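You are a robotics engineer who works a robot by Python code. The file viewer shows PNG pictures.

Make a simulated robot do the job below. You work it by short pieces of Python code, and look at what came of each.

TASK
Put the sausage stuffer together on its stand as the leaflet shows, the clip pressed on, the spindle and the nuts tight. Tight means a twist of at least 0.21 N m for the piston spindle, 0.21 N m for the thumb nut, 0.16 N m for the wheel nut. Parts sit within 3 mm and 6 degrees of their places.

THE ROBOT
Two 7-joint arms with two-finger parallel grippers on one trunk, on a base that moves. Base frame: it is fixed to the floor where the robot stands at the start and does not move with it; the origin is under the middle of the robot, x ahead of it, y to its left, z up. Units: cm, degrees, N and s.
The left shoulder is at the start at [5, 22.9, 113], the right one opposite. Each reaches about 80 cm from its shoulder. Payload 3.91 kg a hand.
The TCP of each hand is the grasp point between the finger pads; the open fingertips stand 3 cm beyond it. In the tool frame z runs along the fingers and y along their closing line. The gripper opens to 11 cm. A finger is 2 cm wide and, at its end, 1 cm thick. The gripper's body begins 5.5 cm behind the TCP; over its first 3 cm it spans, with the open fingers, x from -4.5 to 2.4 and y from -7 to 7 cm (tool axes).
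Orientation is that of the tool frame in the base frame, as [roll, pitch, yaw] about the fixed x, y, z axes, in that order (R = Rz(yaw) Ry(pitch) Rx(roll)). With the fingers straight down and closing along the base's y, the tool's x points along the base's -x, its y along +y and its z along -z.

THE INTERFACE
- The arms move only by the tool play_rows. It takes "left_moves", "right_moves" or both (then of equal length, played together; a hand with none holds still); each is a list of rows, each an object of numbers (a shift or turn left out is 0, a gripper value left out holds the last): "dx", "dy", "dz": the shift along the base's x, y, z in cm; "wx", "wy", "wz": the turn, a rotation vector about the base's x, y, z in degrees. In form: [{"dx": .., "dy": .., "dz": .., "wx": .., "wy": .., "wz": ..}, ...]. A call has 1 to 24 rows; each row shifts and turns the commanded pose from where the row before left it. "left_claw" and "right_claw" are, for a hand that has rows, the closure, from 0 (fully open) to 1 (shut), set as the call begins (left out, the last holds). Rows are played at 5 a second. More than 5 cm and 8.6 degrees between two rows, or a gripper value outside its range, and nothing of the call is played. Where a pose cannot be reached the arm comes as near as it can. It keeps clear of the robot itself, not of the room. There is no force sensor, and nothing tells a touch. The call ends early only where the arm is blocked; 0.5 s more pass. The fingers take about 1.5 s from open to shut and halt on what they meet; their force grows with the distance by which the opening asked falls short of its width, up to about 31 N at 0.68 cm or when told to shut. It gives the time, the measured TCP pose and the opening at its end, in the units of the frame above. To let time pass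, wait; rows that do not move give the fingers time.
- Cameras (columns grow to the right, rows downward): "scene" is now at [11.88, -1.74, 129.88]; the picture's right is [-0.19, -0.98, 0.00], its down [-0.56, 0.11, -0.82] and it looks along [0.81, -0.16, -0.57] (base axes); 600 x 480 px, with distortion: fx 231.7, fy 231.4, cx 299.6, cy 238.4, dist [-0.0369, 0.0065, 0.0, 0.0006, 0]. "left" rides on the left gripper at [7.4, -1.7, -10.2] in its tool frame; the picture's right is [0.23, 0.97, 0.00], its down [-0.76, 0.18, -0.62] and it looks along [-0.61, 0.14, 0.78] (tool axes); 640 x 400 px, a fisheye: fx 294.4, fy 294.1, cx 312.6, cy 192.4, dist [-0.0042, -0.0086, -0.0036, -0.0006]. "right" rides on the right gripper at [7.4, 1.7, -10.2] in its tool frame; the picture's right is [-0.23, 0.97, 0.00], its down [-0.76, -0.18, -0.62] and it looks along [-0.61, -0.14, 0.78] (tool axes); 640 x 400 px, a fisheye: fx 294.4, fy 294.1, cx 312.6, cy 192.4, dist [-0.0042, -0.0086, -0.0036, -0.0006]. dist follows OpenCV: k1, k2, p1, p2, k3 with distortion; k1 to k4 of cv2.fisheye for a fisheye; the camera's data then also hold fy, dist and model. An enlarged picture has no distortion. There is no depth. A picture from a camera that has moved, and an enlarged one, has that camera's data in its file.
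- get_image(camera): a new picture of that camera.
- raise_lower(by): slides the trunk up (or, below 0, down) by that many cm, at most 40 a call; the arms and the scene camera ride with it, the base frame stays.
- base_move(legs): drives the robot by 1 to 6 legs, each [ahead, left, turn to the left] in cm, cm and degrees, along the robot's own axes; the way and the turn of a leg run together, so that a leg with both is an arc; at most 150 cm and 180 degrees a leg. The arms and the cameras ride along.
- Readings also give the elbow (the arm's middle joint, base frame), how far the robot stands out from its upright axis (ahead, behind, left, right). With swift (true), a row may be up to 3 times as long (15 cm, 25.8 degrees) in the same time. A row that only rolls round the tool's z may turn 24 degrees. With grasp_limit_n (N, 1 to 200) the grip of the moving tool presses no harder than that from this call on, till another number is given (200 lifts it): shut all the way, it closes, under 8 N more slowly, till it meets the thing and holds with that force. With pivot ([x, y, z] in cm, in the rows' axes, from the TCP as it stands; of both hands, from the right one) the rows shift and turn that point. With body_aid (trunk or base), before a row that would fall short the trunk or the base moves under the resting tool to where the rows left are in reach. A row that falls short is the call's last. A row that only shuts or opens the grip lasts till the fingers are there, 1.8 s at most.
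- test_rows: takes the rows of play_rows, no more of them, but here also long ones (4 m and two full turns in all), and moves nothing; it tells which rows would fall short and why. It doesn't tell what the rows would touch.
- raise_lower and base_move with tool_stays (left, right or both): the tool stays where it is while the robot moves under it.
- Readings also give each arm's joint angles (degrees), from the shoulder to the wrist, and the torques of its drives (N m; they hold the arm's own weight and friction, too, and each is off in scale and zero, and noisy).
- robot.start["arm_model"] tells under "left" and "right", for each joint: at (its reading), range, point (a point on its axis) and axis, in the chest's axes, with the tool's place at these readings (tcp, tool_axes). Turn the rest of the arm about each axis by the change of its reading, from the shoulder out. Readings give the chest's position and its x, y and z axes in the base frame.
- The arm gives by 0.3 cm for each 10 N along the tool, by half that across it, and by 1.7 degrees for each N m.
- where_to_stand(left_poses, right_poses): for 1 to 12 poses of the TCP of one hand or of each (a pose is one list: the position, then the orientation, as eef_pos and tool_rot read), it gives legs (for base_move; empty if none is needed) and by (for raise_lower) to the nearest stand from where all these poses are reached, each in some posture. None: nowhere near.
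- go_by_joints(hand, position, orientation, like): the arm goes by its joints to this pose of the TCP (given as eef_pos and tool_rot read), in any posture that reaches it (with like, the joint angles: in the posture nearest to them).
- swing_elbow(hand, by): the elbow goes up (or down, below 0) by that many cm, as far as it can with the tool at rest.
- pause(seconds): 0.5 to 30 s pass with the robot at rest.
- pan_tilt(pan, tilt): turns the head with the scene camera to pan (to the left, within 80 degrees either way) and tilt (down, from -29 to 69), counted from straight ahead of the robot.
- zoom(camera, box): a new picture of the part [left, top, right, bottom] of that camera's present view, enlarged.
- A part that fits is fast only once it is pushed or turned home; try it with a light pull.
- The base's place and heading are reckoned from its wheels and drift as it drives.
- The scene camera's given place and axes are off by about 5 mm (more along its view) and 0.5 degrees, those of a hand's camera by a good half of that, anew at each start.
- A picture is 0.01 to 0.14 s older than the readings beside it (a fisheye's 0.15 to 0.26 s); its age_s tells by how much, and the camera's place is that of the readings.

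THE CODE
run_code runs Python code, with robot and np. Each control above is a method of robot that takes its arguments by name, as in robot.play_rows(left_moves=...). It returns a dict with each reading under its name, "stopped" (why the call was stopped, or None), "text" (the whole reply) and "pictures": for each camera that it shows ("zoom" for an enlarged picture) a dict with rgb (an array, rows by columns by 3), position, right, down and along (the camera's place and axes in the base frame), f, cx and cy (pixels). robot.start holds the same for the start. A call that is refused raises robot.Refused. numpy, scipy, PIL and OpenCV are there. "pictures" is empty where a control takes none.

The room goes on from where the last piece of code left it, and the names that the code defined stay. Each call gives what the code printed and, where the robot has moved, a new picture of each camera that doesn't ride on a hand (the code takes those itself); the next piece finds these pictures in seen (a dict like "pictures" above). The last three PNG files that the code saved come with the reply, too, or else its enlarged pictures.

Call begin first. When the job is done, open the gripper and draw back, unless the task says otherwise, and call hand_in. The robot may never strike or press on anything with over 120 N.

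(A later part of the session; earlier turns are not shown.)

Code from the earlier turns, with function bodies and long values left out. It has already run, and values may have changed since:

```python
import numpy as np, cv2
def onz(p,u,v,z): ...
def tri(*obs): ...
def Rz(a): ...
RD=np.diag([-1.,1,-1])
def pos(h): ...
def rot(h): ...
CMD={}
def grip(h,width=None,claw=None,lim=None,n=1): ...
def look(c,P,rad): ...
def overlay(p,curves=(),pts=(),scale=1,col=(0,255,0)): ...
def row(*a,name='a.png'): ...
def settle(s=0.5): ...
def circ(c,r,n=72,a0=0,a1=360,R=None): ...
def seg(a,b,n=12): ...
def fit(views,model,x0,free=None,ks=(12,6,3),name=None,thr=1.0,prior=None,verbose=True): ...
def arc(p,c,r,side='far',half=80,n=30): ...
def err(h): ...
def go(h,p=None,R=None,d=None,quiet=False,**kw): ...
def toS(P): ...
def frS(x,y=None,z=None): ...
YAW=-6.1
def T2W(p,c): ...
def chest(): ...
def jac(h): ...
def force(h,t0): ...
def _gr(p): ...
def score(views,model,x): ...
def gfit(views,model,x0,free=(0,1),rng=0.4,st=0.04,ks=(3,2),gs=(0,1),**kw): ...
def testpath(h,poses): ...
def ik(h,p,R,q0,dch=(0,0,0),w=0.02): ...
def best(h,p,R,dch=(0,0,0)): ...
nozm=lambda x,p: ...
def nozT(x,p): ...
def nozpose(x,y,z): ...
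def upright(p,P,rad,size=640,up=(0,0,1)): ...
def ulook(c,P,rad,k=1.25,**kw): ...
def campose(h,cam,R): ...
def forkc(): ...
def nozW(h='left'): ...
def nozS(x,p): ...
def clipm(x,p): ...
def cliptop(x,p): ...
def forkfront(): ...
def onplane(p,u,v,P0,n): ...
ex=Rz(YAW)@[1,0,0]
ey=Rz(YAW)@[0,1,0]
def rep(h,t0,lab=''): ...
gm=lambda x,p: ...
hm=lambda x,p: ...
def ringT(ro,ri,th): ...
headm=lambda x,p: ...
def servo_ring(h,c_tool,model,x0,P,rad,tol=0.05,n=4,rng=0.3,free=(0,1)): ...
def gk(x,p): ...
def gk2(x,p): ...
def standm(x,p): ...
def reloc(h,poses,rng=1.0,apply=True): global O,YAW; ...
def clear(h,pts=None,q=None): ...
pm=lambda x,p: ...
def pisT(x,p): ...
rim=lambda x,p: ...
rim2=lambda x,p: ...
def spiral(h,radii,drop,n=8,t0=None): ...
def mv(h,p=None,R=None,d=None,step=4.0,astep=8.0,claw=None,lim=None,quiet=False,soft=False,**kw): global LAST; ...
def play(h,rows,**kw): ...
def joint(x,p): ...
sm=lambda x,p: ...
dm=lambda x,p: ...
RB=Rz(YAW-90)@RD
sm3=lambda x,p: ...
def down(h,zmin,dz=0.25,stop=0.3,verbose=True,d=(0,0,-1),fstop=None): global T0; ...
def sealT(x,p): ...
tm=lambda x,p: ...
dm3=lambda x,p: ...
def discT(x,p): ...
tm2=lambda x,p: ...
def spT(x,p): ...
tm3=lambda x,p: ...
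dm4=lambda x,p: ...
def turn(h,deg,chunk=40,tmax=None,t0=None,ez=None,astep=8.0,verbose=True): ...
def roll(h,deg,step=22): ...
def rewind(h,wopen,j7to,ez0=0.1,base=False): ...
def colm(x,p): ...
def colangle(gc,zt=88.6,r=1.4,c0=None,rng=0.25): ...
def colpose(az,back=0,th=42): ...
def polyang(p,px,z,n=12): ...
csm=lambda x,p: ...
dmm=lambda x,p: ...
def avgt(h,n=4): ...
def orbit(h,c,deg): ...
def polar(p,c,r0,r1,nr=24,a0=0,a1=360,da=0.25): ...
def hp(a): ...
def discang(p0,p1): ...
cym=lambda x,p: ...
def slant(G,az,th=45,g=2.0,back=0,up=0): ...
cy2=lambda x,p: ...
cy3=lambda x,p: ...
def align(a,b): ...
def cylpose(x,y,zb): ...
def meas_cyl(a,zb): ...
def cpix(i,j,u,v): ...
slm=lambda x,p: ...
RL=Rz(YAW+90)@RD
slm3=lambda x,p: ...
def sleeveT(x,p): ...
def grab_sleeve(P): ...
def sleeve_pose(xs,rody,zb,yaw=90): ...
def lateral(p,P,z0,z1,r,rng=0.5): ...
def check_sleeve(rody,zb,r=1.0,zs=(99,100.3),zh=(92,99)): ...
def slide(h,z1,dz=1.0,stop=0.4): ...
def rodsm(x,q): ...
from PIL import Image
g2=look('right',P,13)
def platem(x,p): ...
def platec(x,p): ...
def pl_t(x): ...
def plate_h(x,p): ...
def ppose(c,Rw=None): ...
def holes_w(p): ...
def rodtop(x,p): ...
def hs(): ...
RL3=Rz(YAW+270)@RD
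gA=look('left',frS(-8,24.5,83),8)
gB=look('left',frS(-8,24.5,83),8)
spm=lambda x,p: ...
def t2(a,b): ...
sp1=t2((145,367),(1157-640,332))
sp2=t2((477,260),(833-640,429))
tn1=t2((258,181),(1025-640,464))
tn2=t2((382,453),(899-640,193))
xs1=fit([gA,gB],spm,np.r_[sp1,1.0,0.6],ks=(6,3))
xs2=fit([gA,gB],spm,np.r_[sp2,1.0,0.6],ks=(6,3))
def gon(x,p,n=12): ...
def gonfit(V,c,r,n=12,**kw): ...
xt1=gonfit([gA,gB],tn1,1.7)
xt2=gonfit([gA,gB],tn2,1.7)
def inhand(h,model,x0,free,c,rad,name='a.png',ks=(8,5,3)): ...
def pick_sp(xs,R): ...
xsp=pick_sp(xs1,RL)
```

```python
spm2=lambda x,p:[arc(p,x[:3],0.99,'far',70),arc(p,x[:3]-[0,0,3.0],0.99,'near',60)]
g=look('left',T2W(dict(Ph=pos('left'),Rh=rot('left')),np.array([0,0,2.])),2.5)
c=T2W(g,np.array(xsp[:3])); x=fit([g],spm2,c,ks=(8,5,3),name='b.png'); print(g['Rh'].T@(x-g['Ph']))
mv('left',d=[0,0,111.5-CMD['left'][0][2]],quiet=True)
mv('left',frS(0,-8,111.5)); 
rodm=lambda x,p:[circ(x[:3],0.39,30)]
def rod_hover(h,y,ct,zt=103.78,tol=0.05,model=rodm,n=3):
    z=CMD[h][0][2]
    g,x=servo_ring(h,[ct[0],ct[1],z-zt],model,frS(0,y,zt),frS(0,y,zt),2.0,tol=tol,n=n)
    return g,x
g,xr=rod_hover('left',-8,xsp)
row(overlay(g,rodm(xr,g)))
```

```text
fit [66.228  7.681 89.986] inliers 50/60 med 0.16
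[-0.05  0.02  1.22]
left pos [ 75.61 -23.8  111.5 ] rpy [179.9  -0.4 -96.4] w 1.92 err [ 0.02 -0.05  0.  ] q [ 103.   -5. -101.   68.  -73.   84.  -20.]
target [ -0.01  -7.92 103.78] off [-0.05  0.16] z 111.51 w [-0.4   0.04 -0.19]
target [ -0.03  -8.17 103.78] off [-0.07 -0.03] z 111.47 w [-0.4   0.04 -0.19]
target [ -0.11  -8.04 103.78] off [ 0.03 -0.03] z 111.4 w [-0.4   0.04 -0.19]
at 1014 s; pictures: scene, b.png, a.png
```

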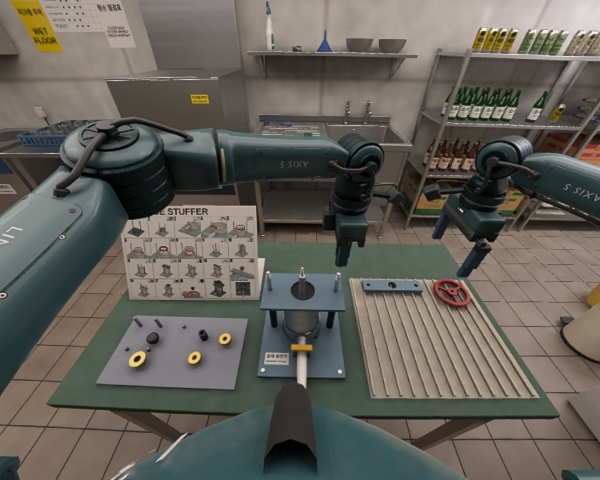

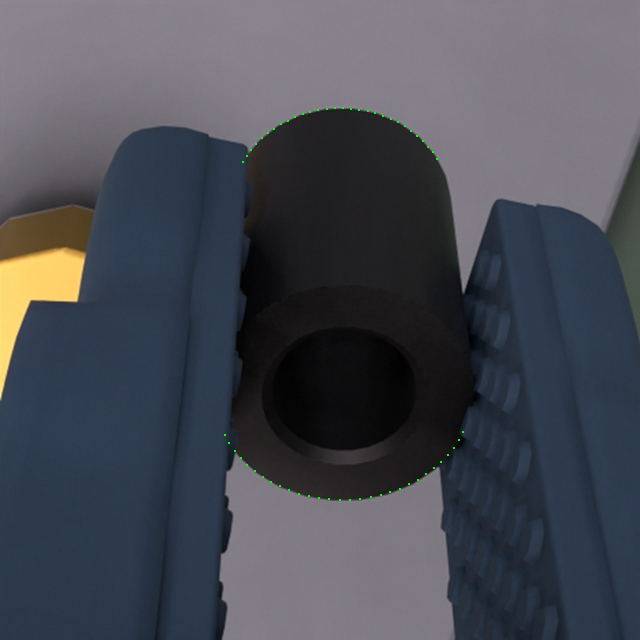

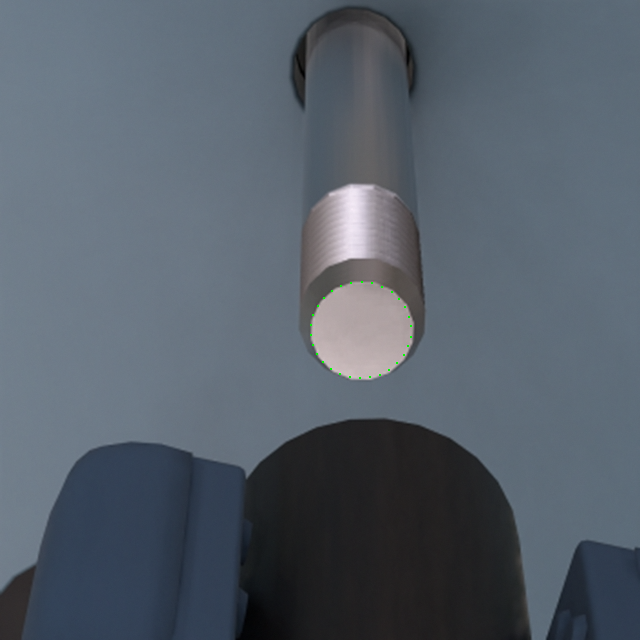

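```python
def put_sp(zb):
    mv('left',d=[0,0,103.78+zb+0.45-CMD['left'][0][2]],step=1.5,quiet=True); print(toS(pos('left')))
    hit=down('left',103.78+zb-0.9,dz=0.2,stop=0.3,fstop=3)
    if hit: print('blocked'); return False
    if not slide('left',97.55+zb+0.7,dz=1.0): return False
    hit=down('left',97.55+zb-0.6,dz=0.15,stop=0.2,fstop=3); print('seat',hit,pos('left')[2]-zb)
    return hit
ok=put_sp(4.17)
```

```text
[ -0.12  -7.91 108.21]
z 108.05 e [ 0.06 -0.07 -0.15] w [-0.4   0.04 -0.19] F [-0. -0. -0.]
z 107.99 e [ 0.01 -0.05 -0.01] w [-0.4   0.04 -0.09] F [ 1.2 -1.   0.9]
z 107.96 e [-0.01 -0.06  0.16] w [-0.71 -0.02 -0.19] F [ 3.2 -3.4  4. ]
z 107.37 e [ 0.01 -0.07 -0.23] w [-0.6   0.07 -0.29] F [ 0.7 -2.3 -1. ]
z 107.30 e [ 0.05 -0.14 -0.1 ] w [-0.6   0.07 -0.29] F [ 0.2 -1.9 -0.8]
z 107.16 e [-0.02 -0.13 -0.04] w [-0.6   0.07 -0.29] F [ 0.1 -1.8 -0.4]
z 106.98 e [ 0.09 -0.11 -0.07] w [-0.6   0.07 -0.29] F [ 0.2 -1.3 -0.2]
106.0 [ 0.13 -0.16 -0.07] [-0.39  0.14 -0.29] | 104.8 [-0.04 -0.09 -0.21] [-0.4   0.04 -0.29] | 104.0 [ 0.08 -0.1  -0.04] [-0.31 -0.07 -0.19] | 102.8 [-0.04 -0.13 -0.23] [-0.39  0.14 -0.29] | 102.3 [ 0.01 -0.13 -0.12] [-0.39  0.14 -0.29] | 
z 102.01 e [-0.06 -0.22 -0.26] w [-0.39  0.14 -0.29] F [-0. -0. -0.]
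z 101.94 e [ 0.03 -0.11 -0.18] w [-0.39  0.14 -0.29] F [-0.1  0.  -0.2]
z 101.90 e [ 0.02 -0.11 -0.07] w [-0.4   0.04 -0.19] F [ 3.8 -2.6  0.1]
z 101.90 e [ 0.02 -0.11  0.08] w [-0.4   0.04 -0.19] F [0.5 0.2 3.4]
z 101.89 e [ 0.02 -0.12  0.22] w [-0.4   0.04 -0.19] F [-0.8  1.3  6.6]
seat True 97.72
at 1023 s; pictures: scene
```

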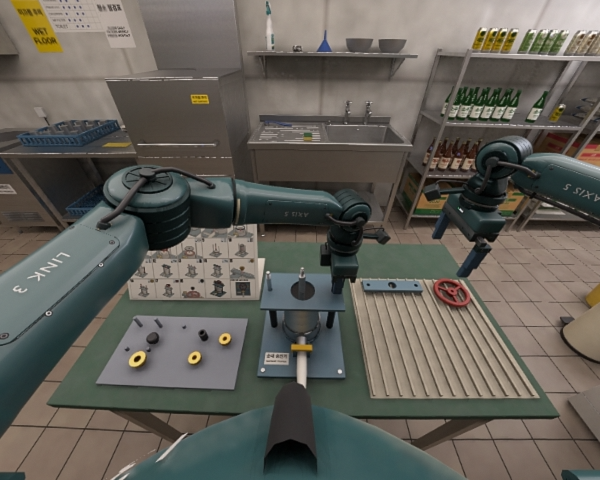

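```python
mv('left',d=[0,0,0.2],quiet=True); grip('left',3.8)
mv('left',d=[0,0,111.5-CMD['left'][0][2]],step=3,quiet=True)
s=ulook('scene',frS(0,0,100),12); Image.fromarray(s['rgb']).save('b.png')
mv('left',frS(-5,24,111.5),quiet=True)
xsp=pick_sp(xs2,RL)
g=look('left',T2W(dict(Ph=pos('left'),Rh=rot('left')),np.array([0,0,2.])),2.5)
c=T2W(g,np.array(xsp[:3])); x=fit([g],spm2,c,ks=(8,5,3),name='a.png'); print(g['Rh'].T@(x-g['Ph']))
```

```text
left width 3.81
left width 3.81
target [-4.39 26.91 83.99] off [0.07 0.05] z 87.52 w [-0.28  0.23 -0.29]
target [-4.4  26.95 83.99] off [-0.02  0.01] z 87.44 w [-0.28  0.23 -0.19]
target [-4.4  27.11 83.99] off [ 0.13 -0.1 ] z 85.18 w [-0.28  0.23 -0.29]
target [-4.41 26.77 83.99] off [ 0.03 -0.12] z 85.17 w [-0.29  0.13 -0.29]
target [-4.42 26.98 83.99] off [-0.09  0.02] z 85.12 w [-0.3   0.03 -0.29]
target [-4.4  26.92 83.99] off [-0.06  0.06] z 85.04 w [-0.28  0.23 -0.29]
left width 1.9
fit [-0.102 -0.015  1.09   0.99   0.6  ] inliers 24/70 med 0.62
fit [75.147 11.536 89.758] inliers 51/60 med 0.24
[-0.2   0.03  1.23]
at 1040 s; pictures: scene, b.png, a.png
```

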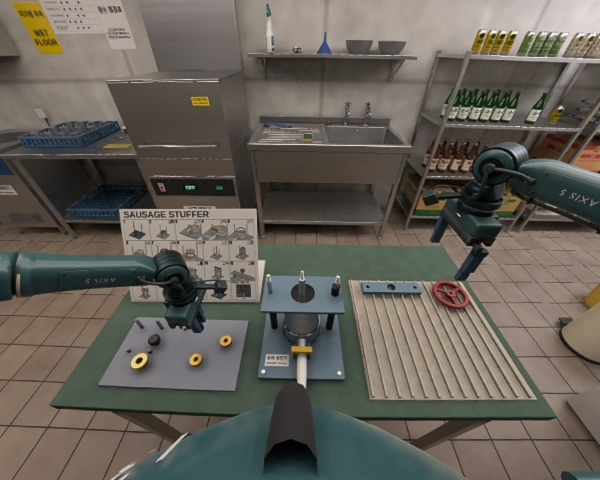

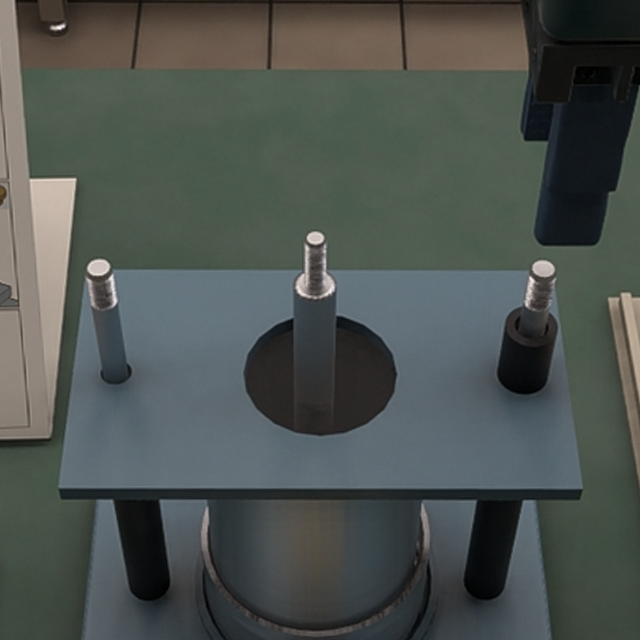

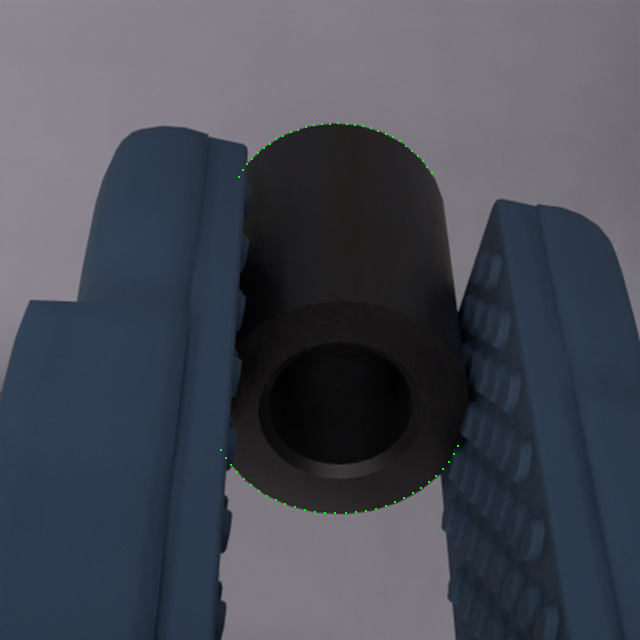

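```python
ct=np.array([-0.2,0.02,1.23])
mv('left',d=[0,0,111.6-CMD['left'][0][2]],quiet=True)
mv('left',frS(0,8,111.6)-RL@[ct[0],ct[1],0]); 
g,xr=rod_hover('left',8,ct)
row(overlay(g,rodm(xr,g)))
ok=put_sp(4.25)
```

```text
left pos [ 77.14  -8.11 111.41] rpy [180.   -0.4 -96.3] w 1.9 err [-0.15 -0.07 -0.19] q [ 104.   23. -102.   93.  -78.   83.  -24.]
target [ -0.01   7.98 103.78] off [0.13 0.09] z 111.4 w [-0.39  0.14 -0.29]
target [  0.04   7.97 103.78] off [ 0.01 -0.05] z 111.24 w [-0.29  0.13 -0.19]
target [  0.05   8.08 103.78] off [-0.09  0.11] z 111.42 w [-0.2   0.02 -0.29]
[ -0.01   7.85 108.37]
z 108.13 e [-0.12 -0.04 -0.15] w [-0.31 -0.07 -0.19] F [-0. -0. -0.]
z 107.97 e [-0.16 -0.05 -0.11] w [-0.39  0.14 -0.29] F [ 0.3 -0.4 -0.3]
z 107.80 e [-0.11  0.04 -0.08] w [-0.28  0.23 -0.09] F [ 0.6 -0.4  0. ]
z 107.46 e [-0.15  0.01 -0.22] w [-0.29  0.13 -0.19] F [ 0.5 -0.1  0. ]
z 107.24 e [-0.27 -0.07 -0.24] w [-0.19  0.12 -0.29] F [ 0.5 -0.1 -0.1]
z 106.98 e [-0.07 -0.21 -0.3 ] w [-0.19  0.12 -0.29] F [ 2.2 -1.4 -0.4]
z 107.02 e [-0.07 -0.09 -0.11] w [-0.29  0.13 -0.19] F [ 1.1 -0.6  0.1]
105.9 [-0.04 -0.07 -0.27] [-0.29  0.13 -0.19] | 105.1 [-0.1  -0.11 -0.05] [-0.29  0.13 -0.19] | 104.0 [-0.07 -0.12 -0.09] [-0.29  0.13 -0.19] | 103.0 [-0.12 -0.1  -0.13] [-0.28  0.23 -0.19] | 102.3 [-0.19 -0.07 -0.17] [-0.28  0.23 -0.19] | 
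z 102.20 e [-0.14 -0.1  -0.15] w [-0.29  0.13 -0.29] F [-0. -0. -0.]
z 102.12 e [-0.09 -0.06 -0.08] w [-0.3   0.03 -0.29] F [ 0.1 -0.2 -0.2]
z 101.74 e [-0.11 -0.16 -0.31] w [-0.3   0.03 -0.29] F [-0.4 -0.4 -0.3]
z 101.74 e [-0.09 -0.17 -0.16] w [-0.29  0.13 -0.29] F [-1.9  0.3  1.6]
z 101.74 e [-0.09 -0.17 -0.01] w [-0.28  0.23 -0.29] F [-3.2  1.1  4.3]
z 101.74 e [-0.09 -0.17  0.14] w [-0.29  0.13 -0.29] F [-3.1  1.8  8.4]
z 101.73 e [-0.09 -0.17  0.28] w [-0.29  0.13 -0.19] F [0.2 0.2 9.5]
seat True 97.48
at 1057 s; pictures: scene, a.png
```

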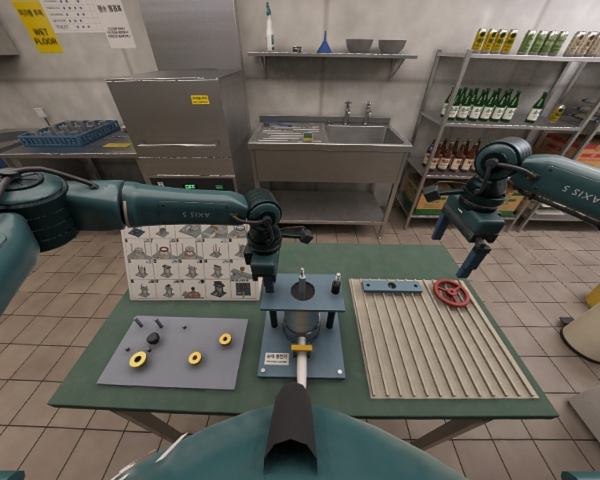

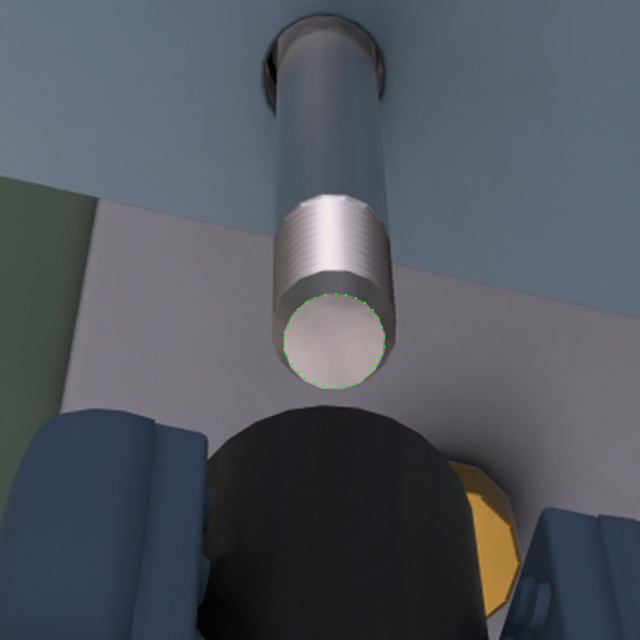

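```python
mv('left',d=[0,0,0.35],quiet=True); grip('left',3.8)
mv('left',d=[0,0,111.5-CMD['left'][0][2]],step=3,quiet=True)
mv('left',frS(-7,26,111.5),quiet=True)
testpath('right',[(frS(14,-28,98),RB),(frS(14,-30.1,84.3),RB)])
grip('right',6)
mv('right',frS(13,-28,98),RB); settle()
gb1=look('right',frS(14,-30,82.4),11)
def brm(x,p):
    c=x[:3]; R=Rz(x[3]); a,b,rc,rh,s=x[4:9]
    L=lambda u,v:c+R@[u,v,0]
    o=[circ(c,rc,30),circ(L(0,s),rh,20),circ(L(0,-s),rh,16)]
    for (u0,v0,u1,v1) in[(a,-b,a,b),(-a,-b,-a,b),(-a,b,a,b),(-a,-b,a,-b)]:
        A,B=L(u0,v0),L(u1,v1); o.append(seg(A+(B-A)*0.05,B-(B-A)*0.05,24 if u0==u1 else 8))
    return o
xb=np.r_[frS(14.2,-30.1,82.4),YAW,1.9,9.7,1.25,0.575,8.0]
row(overlay(gb1,brm(xb,gb1)),overlay(g2,brm(xb,g2)))
```

```text
left width 3.8
3 every row is in reach
right width 6.01
right pos [ 86.22 -45.12  97.98] rpy [-179.7   -0.2   83.8] w 6.01 err [-0.16 -0.1  -0.02] q [ 81.  35. -93.  57. -92.  80. -67.]
at 1064 s; pictures: scene, a.png
```

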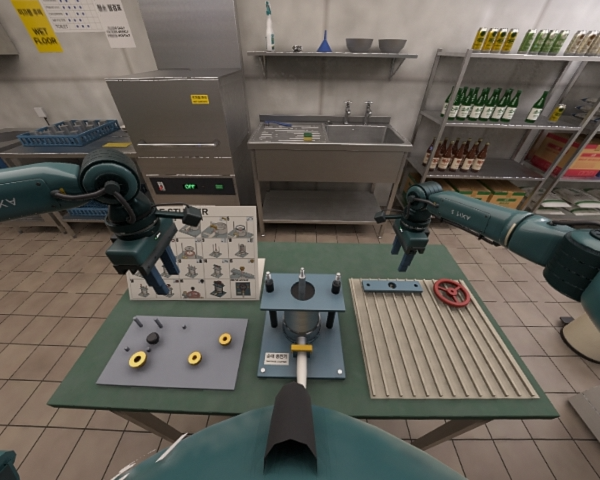

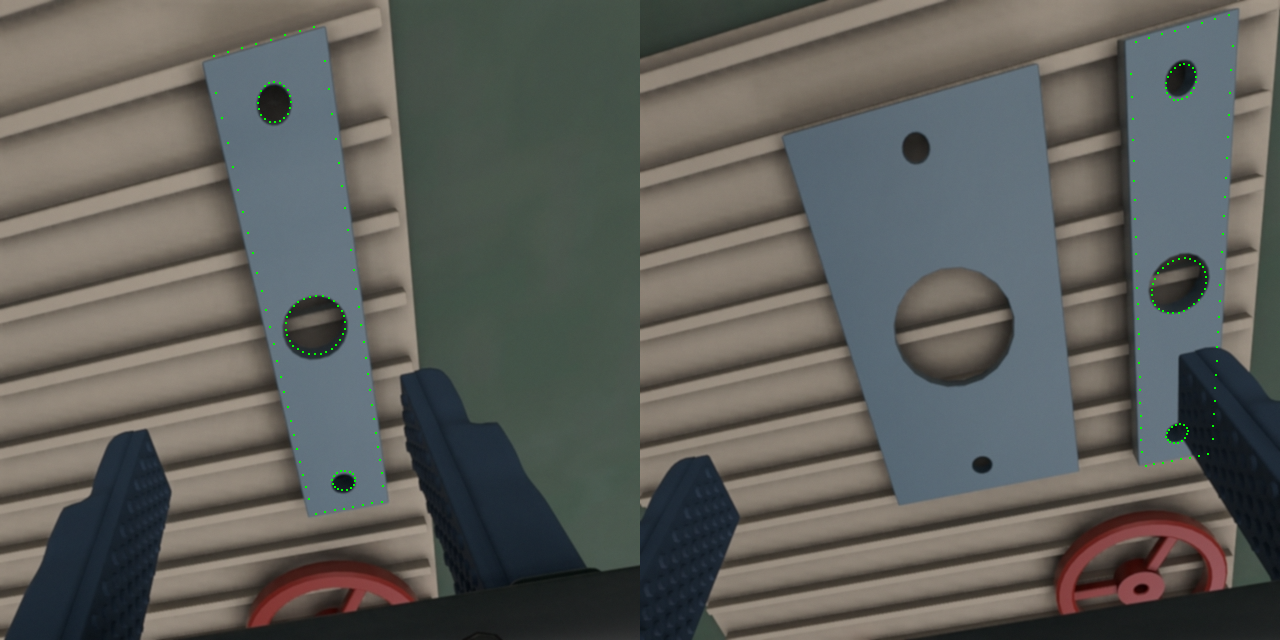

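```python
xb=fit([gb1],brm,np.r_[frS(14.2,-30.1,82.4),YAW,2.0,9.7,1.35,0.575,8.0],free=(0,1,2,3,4,5,6,7),ks=(8,5,3)); print(toS(xb[:3]),xb[3]-YAW)
RBr=Rz(xb[3]-90)@RD
grip('right',5.4)
mv('right',np.r_[xb[:2],90],RBr,quiet=True)
go('right',np.r_[xb[:2],86.6],RBr,step=2); settle()
def brc(x,p):
    c=x[:3]; R=Rz(x[3]); a,b,rc,rh,s=x[4:9]
    L=lambda u,v:c+R@[u,v,0]
    return [circ(c,rc,48),circ(L(0,8),rh,20),seg(L(a,2.5),L(a,7),24),seg(L(-a,2.5),L(-a,7),24)]
g=look('right',xb[:3]+ey*3.5,6.5)
x3=fit([g],brc,xb,free=(0,1,2,3),ks=(8,5,3),name='a.png'); print(toS(x3[:3]),x3[3]-YAW,'tcp',toS(pos('right')))
```

```text
fit [ 87.295 -47.268  82.521  -6.161   2.067   9.786   1.353   0.572   8.   ] inliers 122/130 med 0.16
[ 14.15 -30.14  82.52] -0.05174049005131742
right width 5.43
right [ 87.38 -47.13  86.51] err [ 0.09  0.14 -0.09] [-0.2   0.02  0.06] w 5.43 q [ 70.  23. -92.  30. -91.  69. -82.]
fit [ 87.348 -47.069  82.516  -6.154   2.067   9.786   1.353   0.572   8.   ] inliers 89/116 med 0.30
[ 14.18 -29.94  82.52] -0.04389981722161007 tcp [ 14.2  -30.02  86.51]
at 1069 s; pictures: scene, a.png
```

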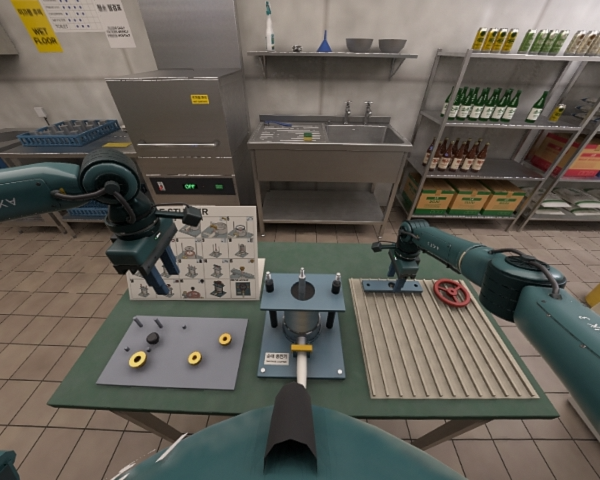

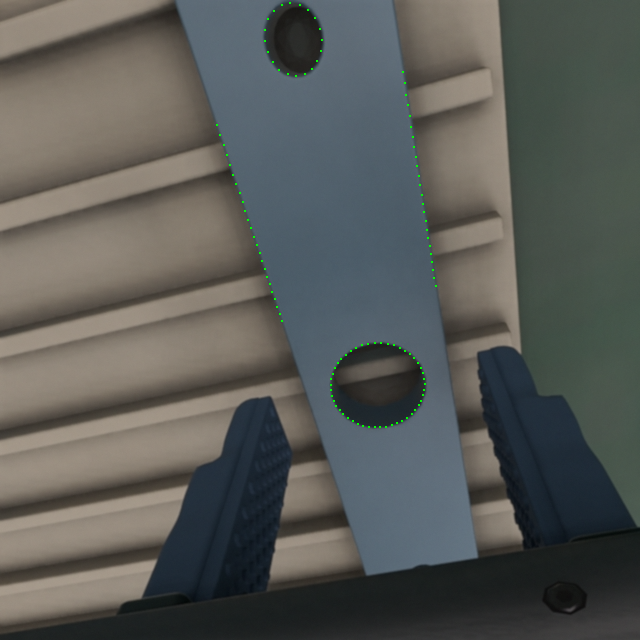

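```python
mv('right',d=ey*0.1+[0,0,-1.6],step=0.8,quiet=True)
hit=down('right',84.4,dz=0.2,stop=0.2,fstop=3)
grip('right',claw=1,lim=200); zg=pos('right')[2]; print(toS(pos('right')))
mv('right',d=[0,0,1.5],step=0.75,quiet=True); mv('right',d=[0,0,8],step=2,quiet=True); settle()
def br_h(x,p):
    c,R=pl_t(x); a,b,rc,rh=x[6:10]
    L=lambda u,v:c+R@[u,v,0]
    o=[circ(c,rc,48,R=R),circ(L(8,0),rh,24,R=R),seg(L(2.2,a),L(8.5,a),24),seg(L(2.2,-a),L(8.5,-a),24),seg(L(-3.5,a),L(-5,a),6),seg(L(-3.5,-a),L(-5,-a),6)]
    return [T2W(p,q) for q in o]
g6=look('right',T2W(dict(Ph=pos('right'),Rh=rot('right')),np.array([3.5,0,2.0])),6.5)
xh=fit([g6],br_h,np.array([0,0,zg-82.5,0,0,0,2.065,9.7,1.35,0.575]),free=(0,1,2,4,5,6,8,9),ks=(12,6,3),name='a.png'); print(xh,zg-82.5)
```

```text
z 84.72 e [-0.1   0.1  -0.08] w [-0.3   0.03  0.06] F [-0. -0. -0.]
z 84.55 e [ 0.01  0.08 -0.05] w [-0.2   0.02  0.06] F [ 0.4 -0.3  0.2]
z 84.35 e [ 0.04  0.11 -0.05] w [-0.2   0.02  0.06] F [ 0.4 -0.3 -0.3]
right width 4.15
[ 14.04 -30.06  84.4 ]
fit [ 0.114  0.003  1.778  0.     0.478 -0.038  2.085  9.7    1.365  0.584] inliers 111/132 med 0.20
[ 0.11  0.    1.78  0.    0.48 -0.04  2.08  9.7   1.36  0.58] 1.9000000000000057
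at 1075 s; pictures: scene, a.png
```

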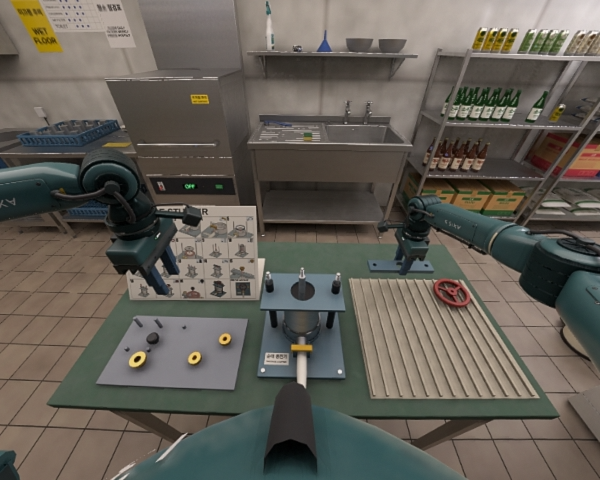

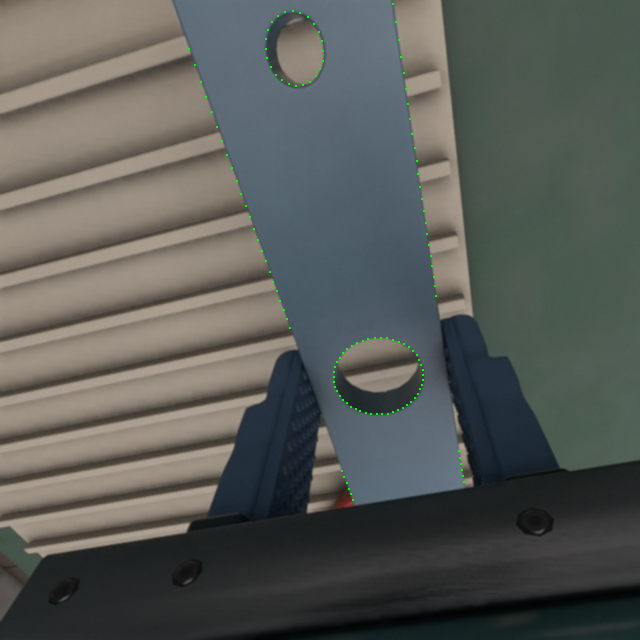

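```python
xh[4]=0.25
cP,RPt=pl_t(xh); Rdes=RB@RPt.T
mv('right',*ppose(frS(10,-30,109.5)),step=3,quiet=True)
mv('right',*ppose(frS(0,0,109.5)),step=3,quiet=True)
go('right',*ppose(frS(0,0,107.3)),step=1.2); settle()
g=look('right',frS(0,3.5,106),6.5); s=ulook('scene',frS(0,0,104),11)
print(hs())
row(overlay(g,[circ(frS(0,8,103.78),0.39,20)]),overlay(s))
```

```text
right [ 76.36 -15.97 109.07] err [-0.06 -0.07 -0.01] [ 0.11 -0.41  0.05] w 4.15 q [ 93.  16. -91.  88. -88.  90. -17.]
[array([ -0.04,   7.91, 107.29]), array([ -0.03,  -8.09, 107.31])]
at 1082 s; pictures: scene, a.png
```

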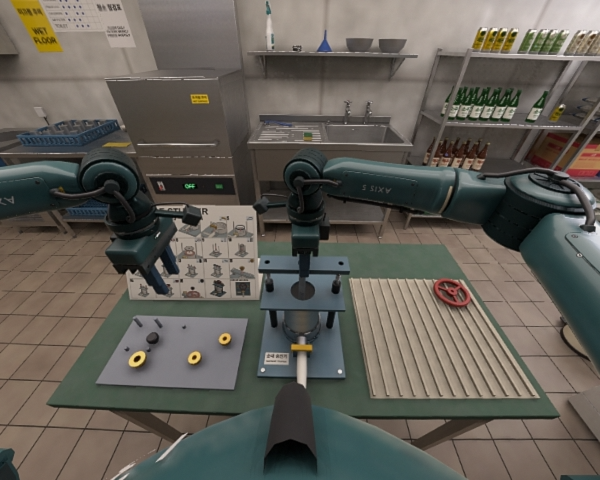

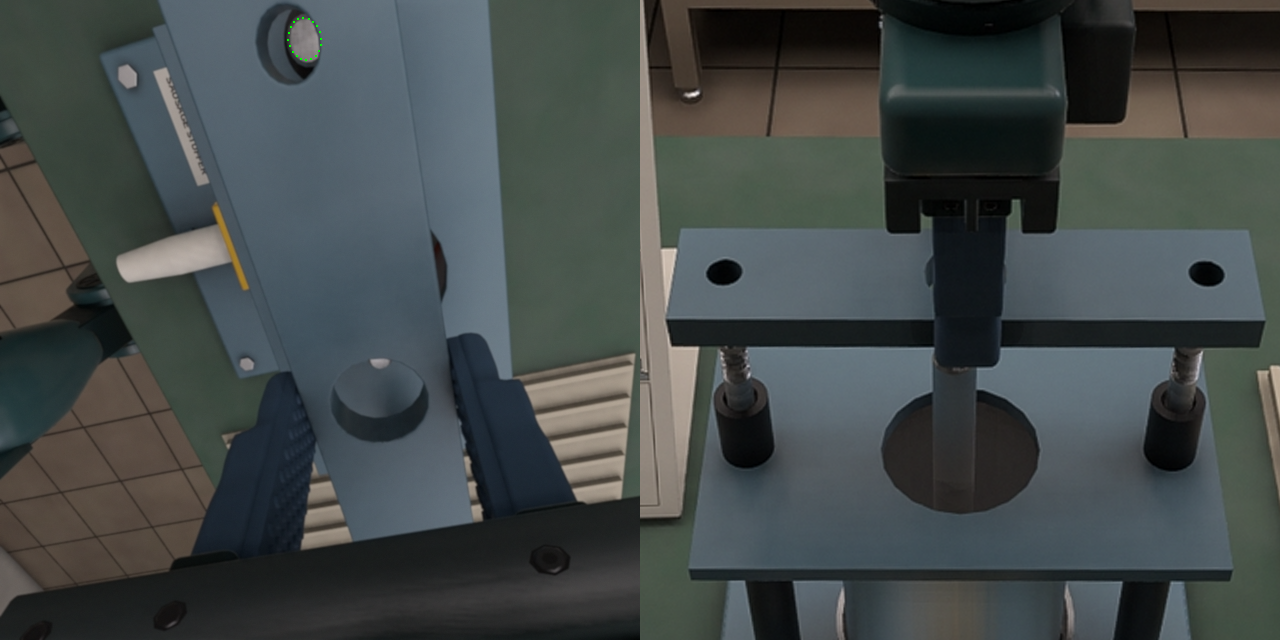

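```python
go('right',*ppose(frS(0,0,105.6)),step=0.8); print(hs())
for i in range(11):
    hit=down('right',CMD['right'][0][2]-0.17,dz=0.17,stop=0.25,verbose=False); h=hs(); print(hit,h,err('right'))
    if hit: break
    m=(h[0]+h[1])/2
    if np.abs(m[:2]).max()>0.1: mv('right',d=-(ex*m[0]+ey*m[1])*0.3,quiet=True)
g=look('right',frS(0,3.5,104),6.5); s=ulook('scene',frS(0,0,103),11)
row(overlay(g),overlay(s))
```

```text
right [ 76.59 -15.97 107.44] err [ 0.17 -0.07  0.06] [-0.03  0.2  -0.45] w 4.15 q [ 91.  16. -92.  87. -89.  88. -17.]
[array([  0.23,   7.95, 105.65]), array([  0.1 ,  -8.05, 105.67])]
False [array([  0.07,   8.06, 105.43]), array([ -0.06,  -7.94, 105.45])] (array([0.02, 0.06, 0.01]), array([-0.03,  0.2 , -0.45]))
False [array([  0.08,   8.14, 105.38]), array([ -0.05,  -7.86, 105.4 ])] (array([0.04, 0.14, 0.13]), array([-0.03,  0.2 , -0.45]))
False [array([  0.13,   7.89, 105.03]), array([ -0.  ,  -8.11, 105.05])] (array([ 0.07, -0.07, -0.05]), array([-0.03,  0.2 , -0.45]))
False [array([ -0.01,   8.06, 104.79]), array([ -0.14,  -7.94, 104.81])] (array([-0.04,  0.08, -0.12]), array([-0.03,  0.2 , -0.45]))
False [array([ -0.03,   8.06, 104.65]), array([ -0.13,  -7.94, 104.67])] (array([-0.04,  0.08, -0.09]), array([-0.03,  0.2 , -0.35]))
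False [array([ -0.06,   7.91, 104.56]), array([ -0.18,  -8.09, 104.58])] (array([-0.1 , -0.06, -0.01]), array([-0.03,  0.2 , -0.45]))
False [array([ -0.06,   8.14, 104.27]), array([ -0.19,  -7.85, 104.29])] (array([-0.12,  0.14, -0.13]), array([-0.03,  0.2 , -0.45]))
False [array([  0.06,   7.97, 104.12]), array([ -0.07,  -8.03, 104.14])] (array([-0.05, -0.  , -0.11]), array([-0.03,  0.2 , -0.45]))
False [array([  0.19,   8.02, 104.04]), array([  0.09,  -7.98, 104.06])] (array([ 0.1 ,  0.04, -0.02]), array([-0.03,  0.2 , -0.35]))
False [array([  0.1 ,   7.99, 103.93]), array([  0.  ,  -8.01, 103.95])] (array([0.05, 0.02, 0.04]), array([-0.03,  0.2 , -0.35]))
False [array([  0.02,   8.07, 103.63]), array([ -0.08,  -7.93, 103.65])] (array([-0.02,  0.1 , -0.09]), array([-0.03,  0.2 , -0.35]))
at 1092 s; pictures: scene, a.png
```

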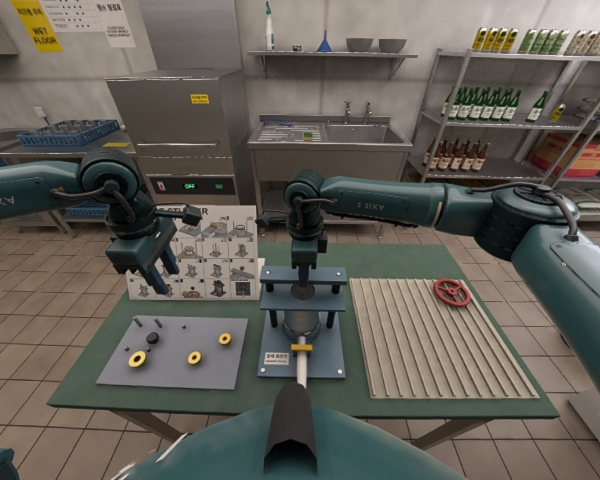

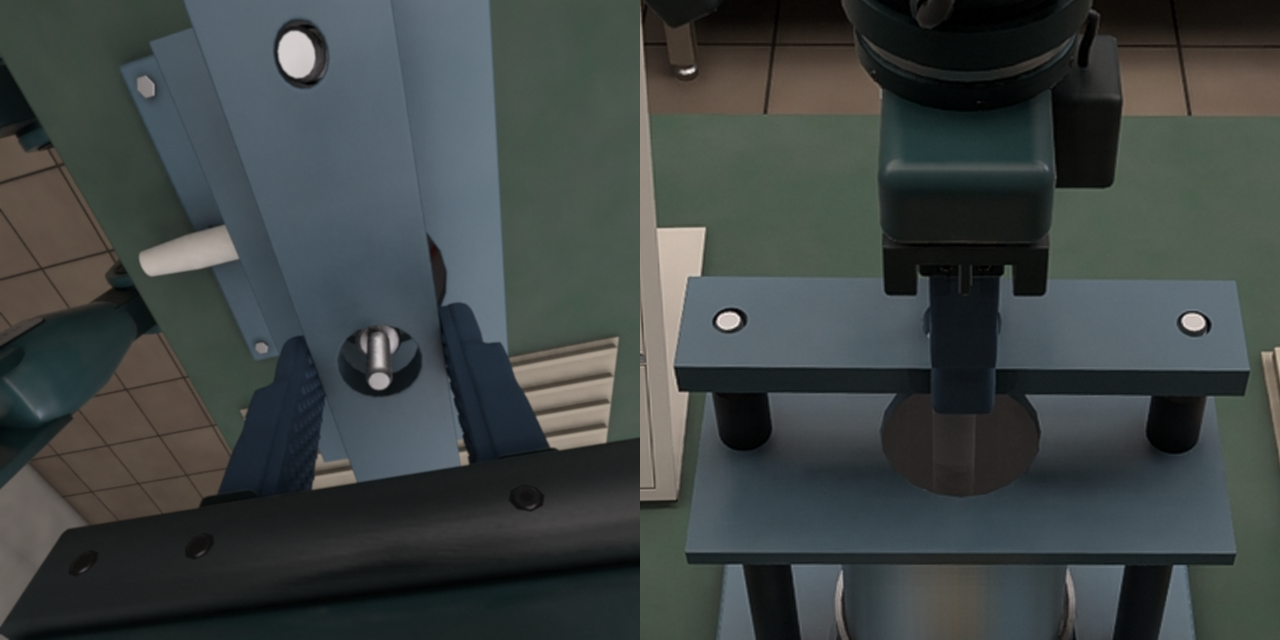

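```python
mv('right',R=Rz(0.3)@CMD['right'][1],quiet=True)
slide('right',104.3,dz=0.5,stop=0.3)
hit=down('right',103.0,dz=0.15,stop=0.2,fstop=3); print(hit,hs())
mv('right',d=[0,0,err('right')[0][2]],quiet=True)
grip('right',5.6)
mv('right',d=[0,0,8],step=2,quiet=True); settle()
g=look('right',frS(0,1.5,102),8.5); s=ulook('scene',frS(0,0,101),11)
xq=np.r_[frS(0,0,101.9),YAW,2.09,9.78,1.36,0.58,8.0]
row(overlay(g,brm(xq,g)),overlay(s))
```

```text
105.1 [0.01 0.07 0.08] [ 0.47  0.15 -0.65] | 104.6 [0.04 0.15 0.13] [ 0.47  0.15 -0.25] | 104.3 [-0.03 -0.01  0.04] [-0.53  0.26 -0.45] | 
z 104.30 e [-0.04 -0.01  0.15] w [-0.54  0.16 -0.45] F [-0. -0. -0.]
z 104.06 e [-0.04  0.11  0.06] w [-0.44  0.15 -0.45] F [ 0.3  0.6 -0.4]
z 103.85 e [-0.04  0.16  0.  ] w [-0.44  0.15 -0.45] F [ 0.2 -1.8 -0.4]
z 103.71 e [0.   0.15 0.01] w [-0.44  0.15 -0.35] F [0.7 1.  1. ]
z 103.77 e [0.05 0.17 0.22] w [-0.44  0.15 -0.35] F [-0.4 -0.2  3.4]
True [array([  0.05,   8.13, 101.93]), array([  0.03,  -7.87, 102.05])]
right width 5.64
at 1099 s; pictures: scene, a.png
```

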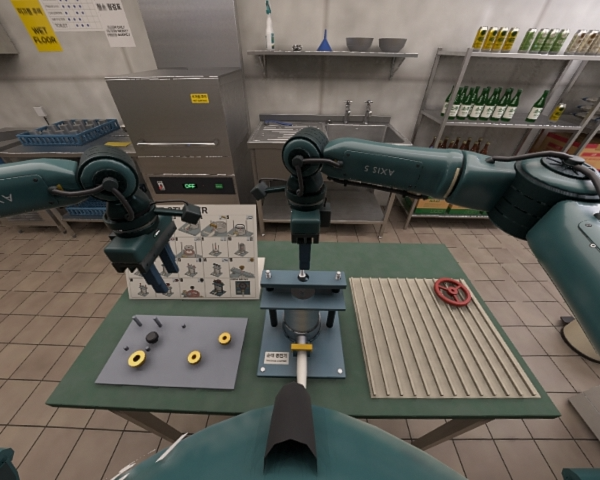

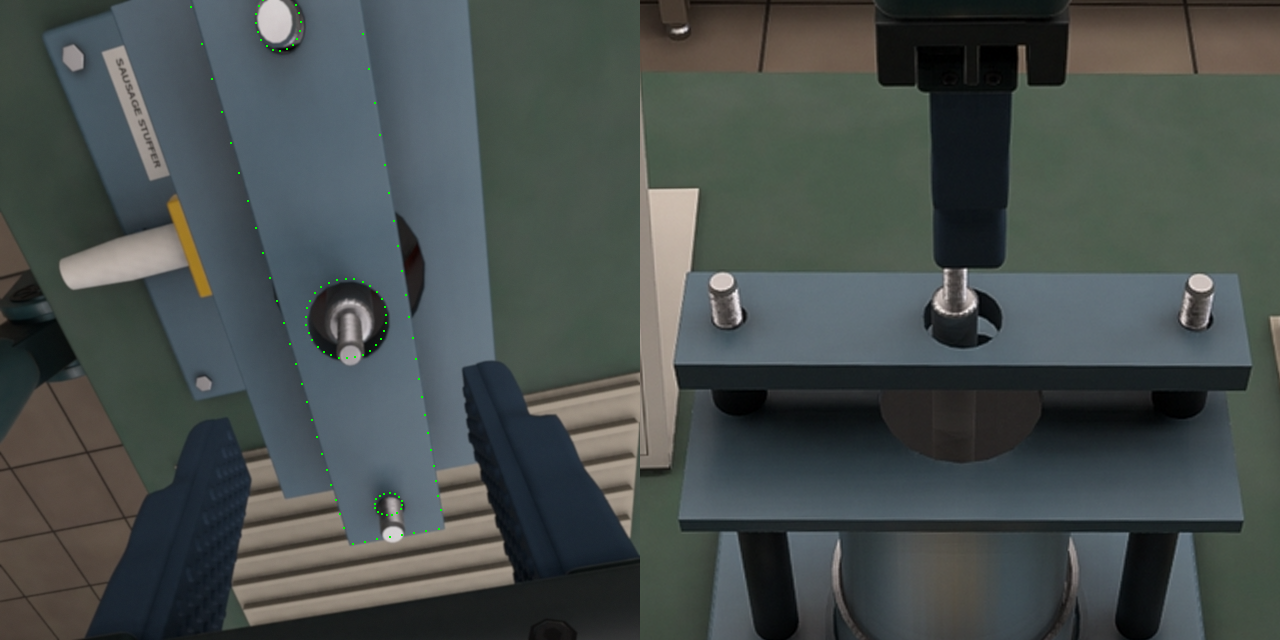

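```python
gr1=look('right',frS(0,0,103),2.8)
mv('right',frS(0,-3,112),Rz(YAW)@RD,quiet=True); mv('right',frS(0,0,112),quiet=True); settle()
gr2=look('right',frS(0,0,103),2.8)
def cm(x,p): return [arc(p,x[:3],1.36,'far',40),circ(x[:3],1.36,10,0,0)[:0]] if False else [circ(x[:3],1.36,48)]
xc=fit([gr1,gr2],cm,frS(0,-0.05,101.95),ks=(14,8,4)); print(toS(xc))
tipm=lambda x,p:[circ(x[:3],x[3],30)]
xt=gfit([gr1,gr2],tipm,np.r_[frS(0.05,0.25,105.27),0.3],free=(0,1,2,3),ks=(6,4,3)); print(toS(xt[:3]))
row(*[overlay(q,cm(xc,q)+tipm(xt,q)+[circ(np.r_[xt[:2],102.7],0.8,30)]) for q in (gr1,gr2)])
```

```text
fit [ 76.421 -15.953 101.702] inliers 23/96 med 0.55
[  0.    -0.16 101.7 ]
fit [ 76.588 -15.619 105.278   0.3  ] inliers 33/60 med 0.11
[  0.13   0.19 105.28]
at 1103 s; pictures: scene, a.png
```

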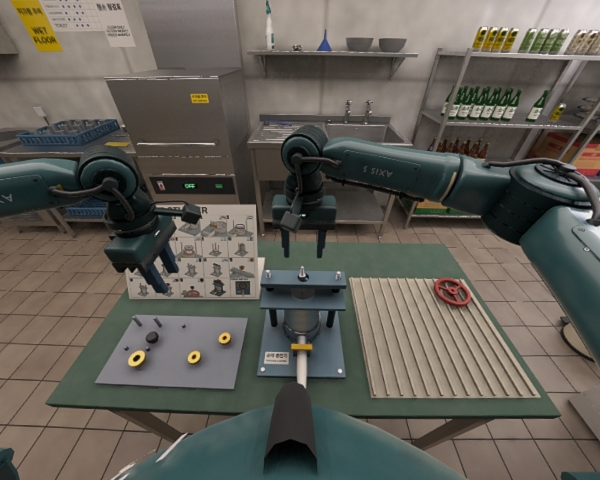

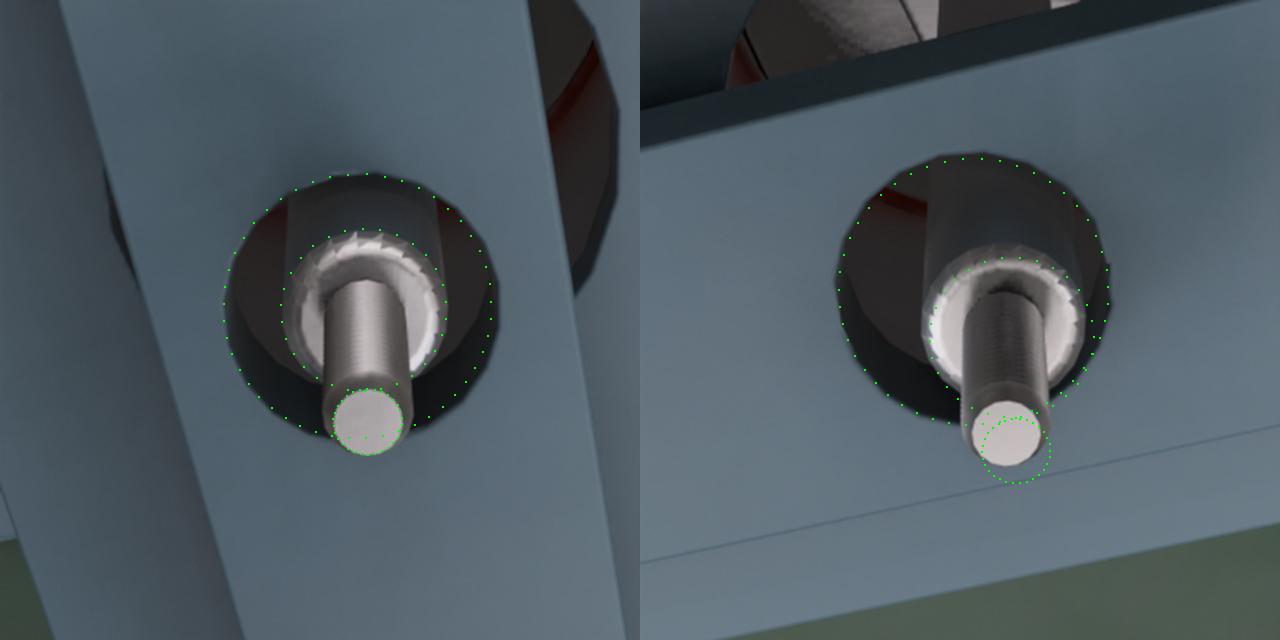

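```python
mv('right',frS(2,-32,111),quiet=True)
mv('left',frS(-10,41,96),RL); settle()
gA=look('left',frS(-9,41,82.5),6)
mv('left',frS(-9,40,96),Rz(YAW+200)@RD); settle()
gB=look('left',frS(-9,41,82.5),6)
row(overlay(gA),overlay(gB))
s=ulook('scene',frS(-9,41,82),5); Image.fromarray(s['rgb']).save('b.png')
```

```text
left pos [70.69 25.96 95.83] rpy [180.   -0.2 -96.4] w 3.8 err [-0.17 -0.08 -0.17] q [  90.   79. -113.  110.  -98.   68.  -59.]
left pos [71.74 24.73 95.84] rpy [179.9  -0.2  13.6] w 3.8 err [-0.01 -0.21 -0.16] q [  86.   76. -109.  109.  -99.   68.   53.]
at 1111 s; pictures: scene, a.png, b.png
```

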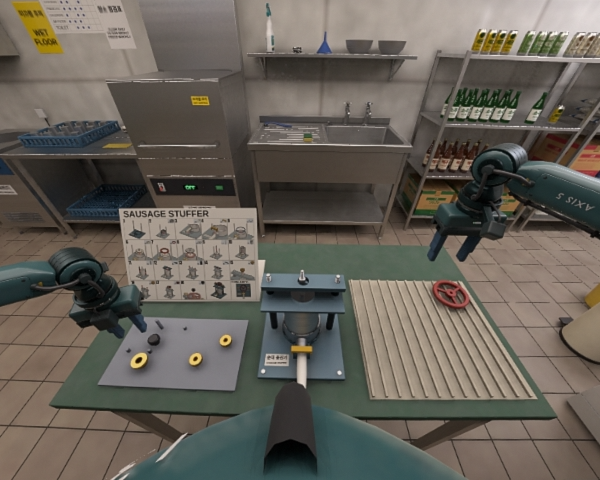

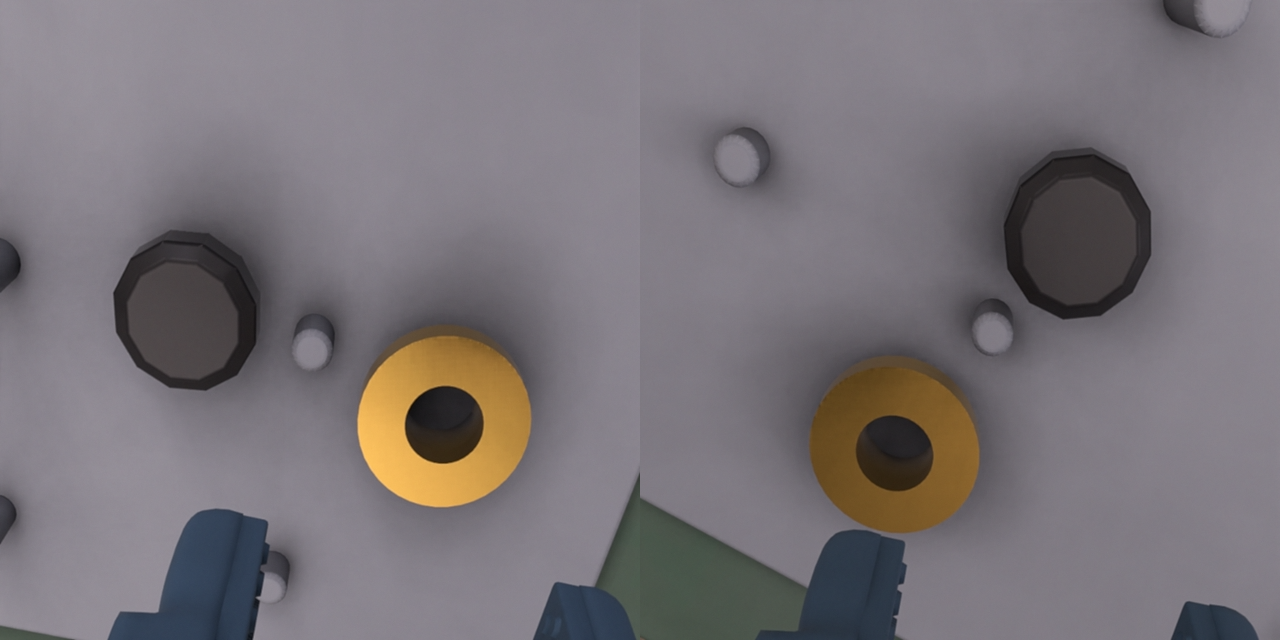

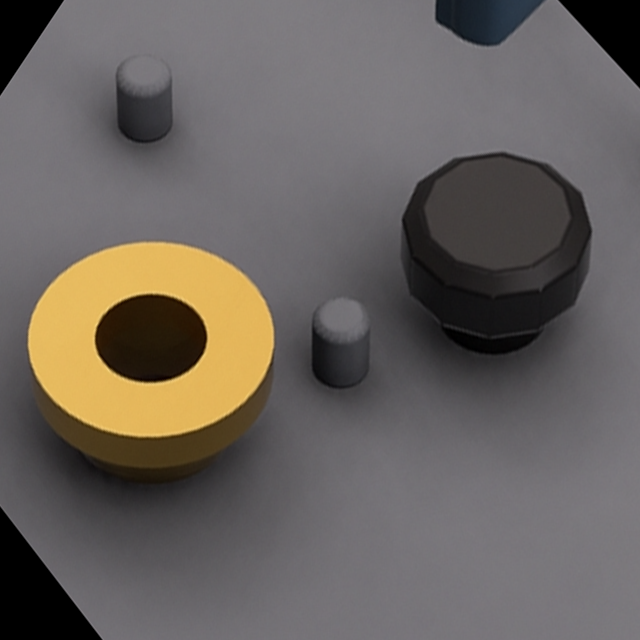

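```python
bc=t2((444,424),(895-640,453)); wc=t2((182,319),(1078-640,241)); print(toS(bc),toS(wc))
xbu=fit([gA,gB],spm,np.r_[bc,2.0,0.88],ks=(8,5,3)); print(toS(xbu[:3]))
xw=gonfit([gA,gB],wc,1.25); print(toS(xw[:3]))
# thickness from scene: use relative fit
def bum(x,p): return [circ(x[:3],xbu[3],48),circ(x[:3],xbu[4],30),arc(p,x[:3]-[0,0,x[3]],xbu[3],'near',70),arc(p,x[:3]-[0,0,x[4]],x[5],'near',45)]
c0=onz(s,151,338,xbu[2])
xs_=fit([s],bum,np.r_[c0,0.9,xbu[2]-80.93,1.3],free=(0,1,3,5),ks=(14,8,4))
row(overlay(gA,spm(xbu,gA)+gon(xw,gA)),overlay(s,bum(xs_,s)))
```

```text
[-11.51  41.61  82.91] [-5.7  40.64 83.11]
fit [69.418 26.822 82.964  1.899  0.859] inliers 116/140 med 0.40
[-11.52  41.63  82.96]
fit [75.102 25.214 83.26  17.253  1.16 ] inliers 73/120 med 0.19
[-5.69 40.63 83.26]
fit [69.133 26.684 82.964  0.777  2.034  1.282] inliers 125/138 med 0.30
at 1111 s; pictures: a.png
```

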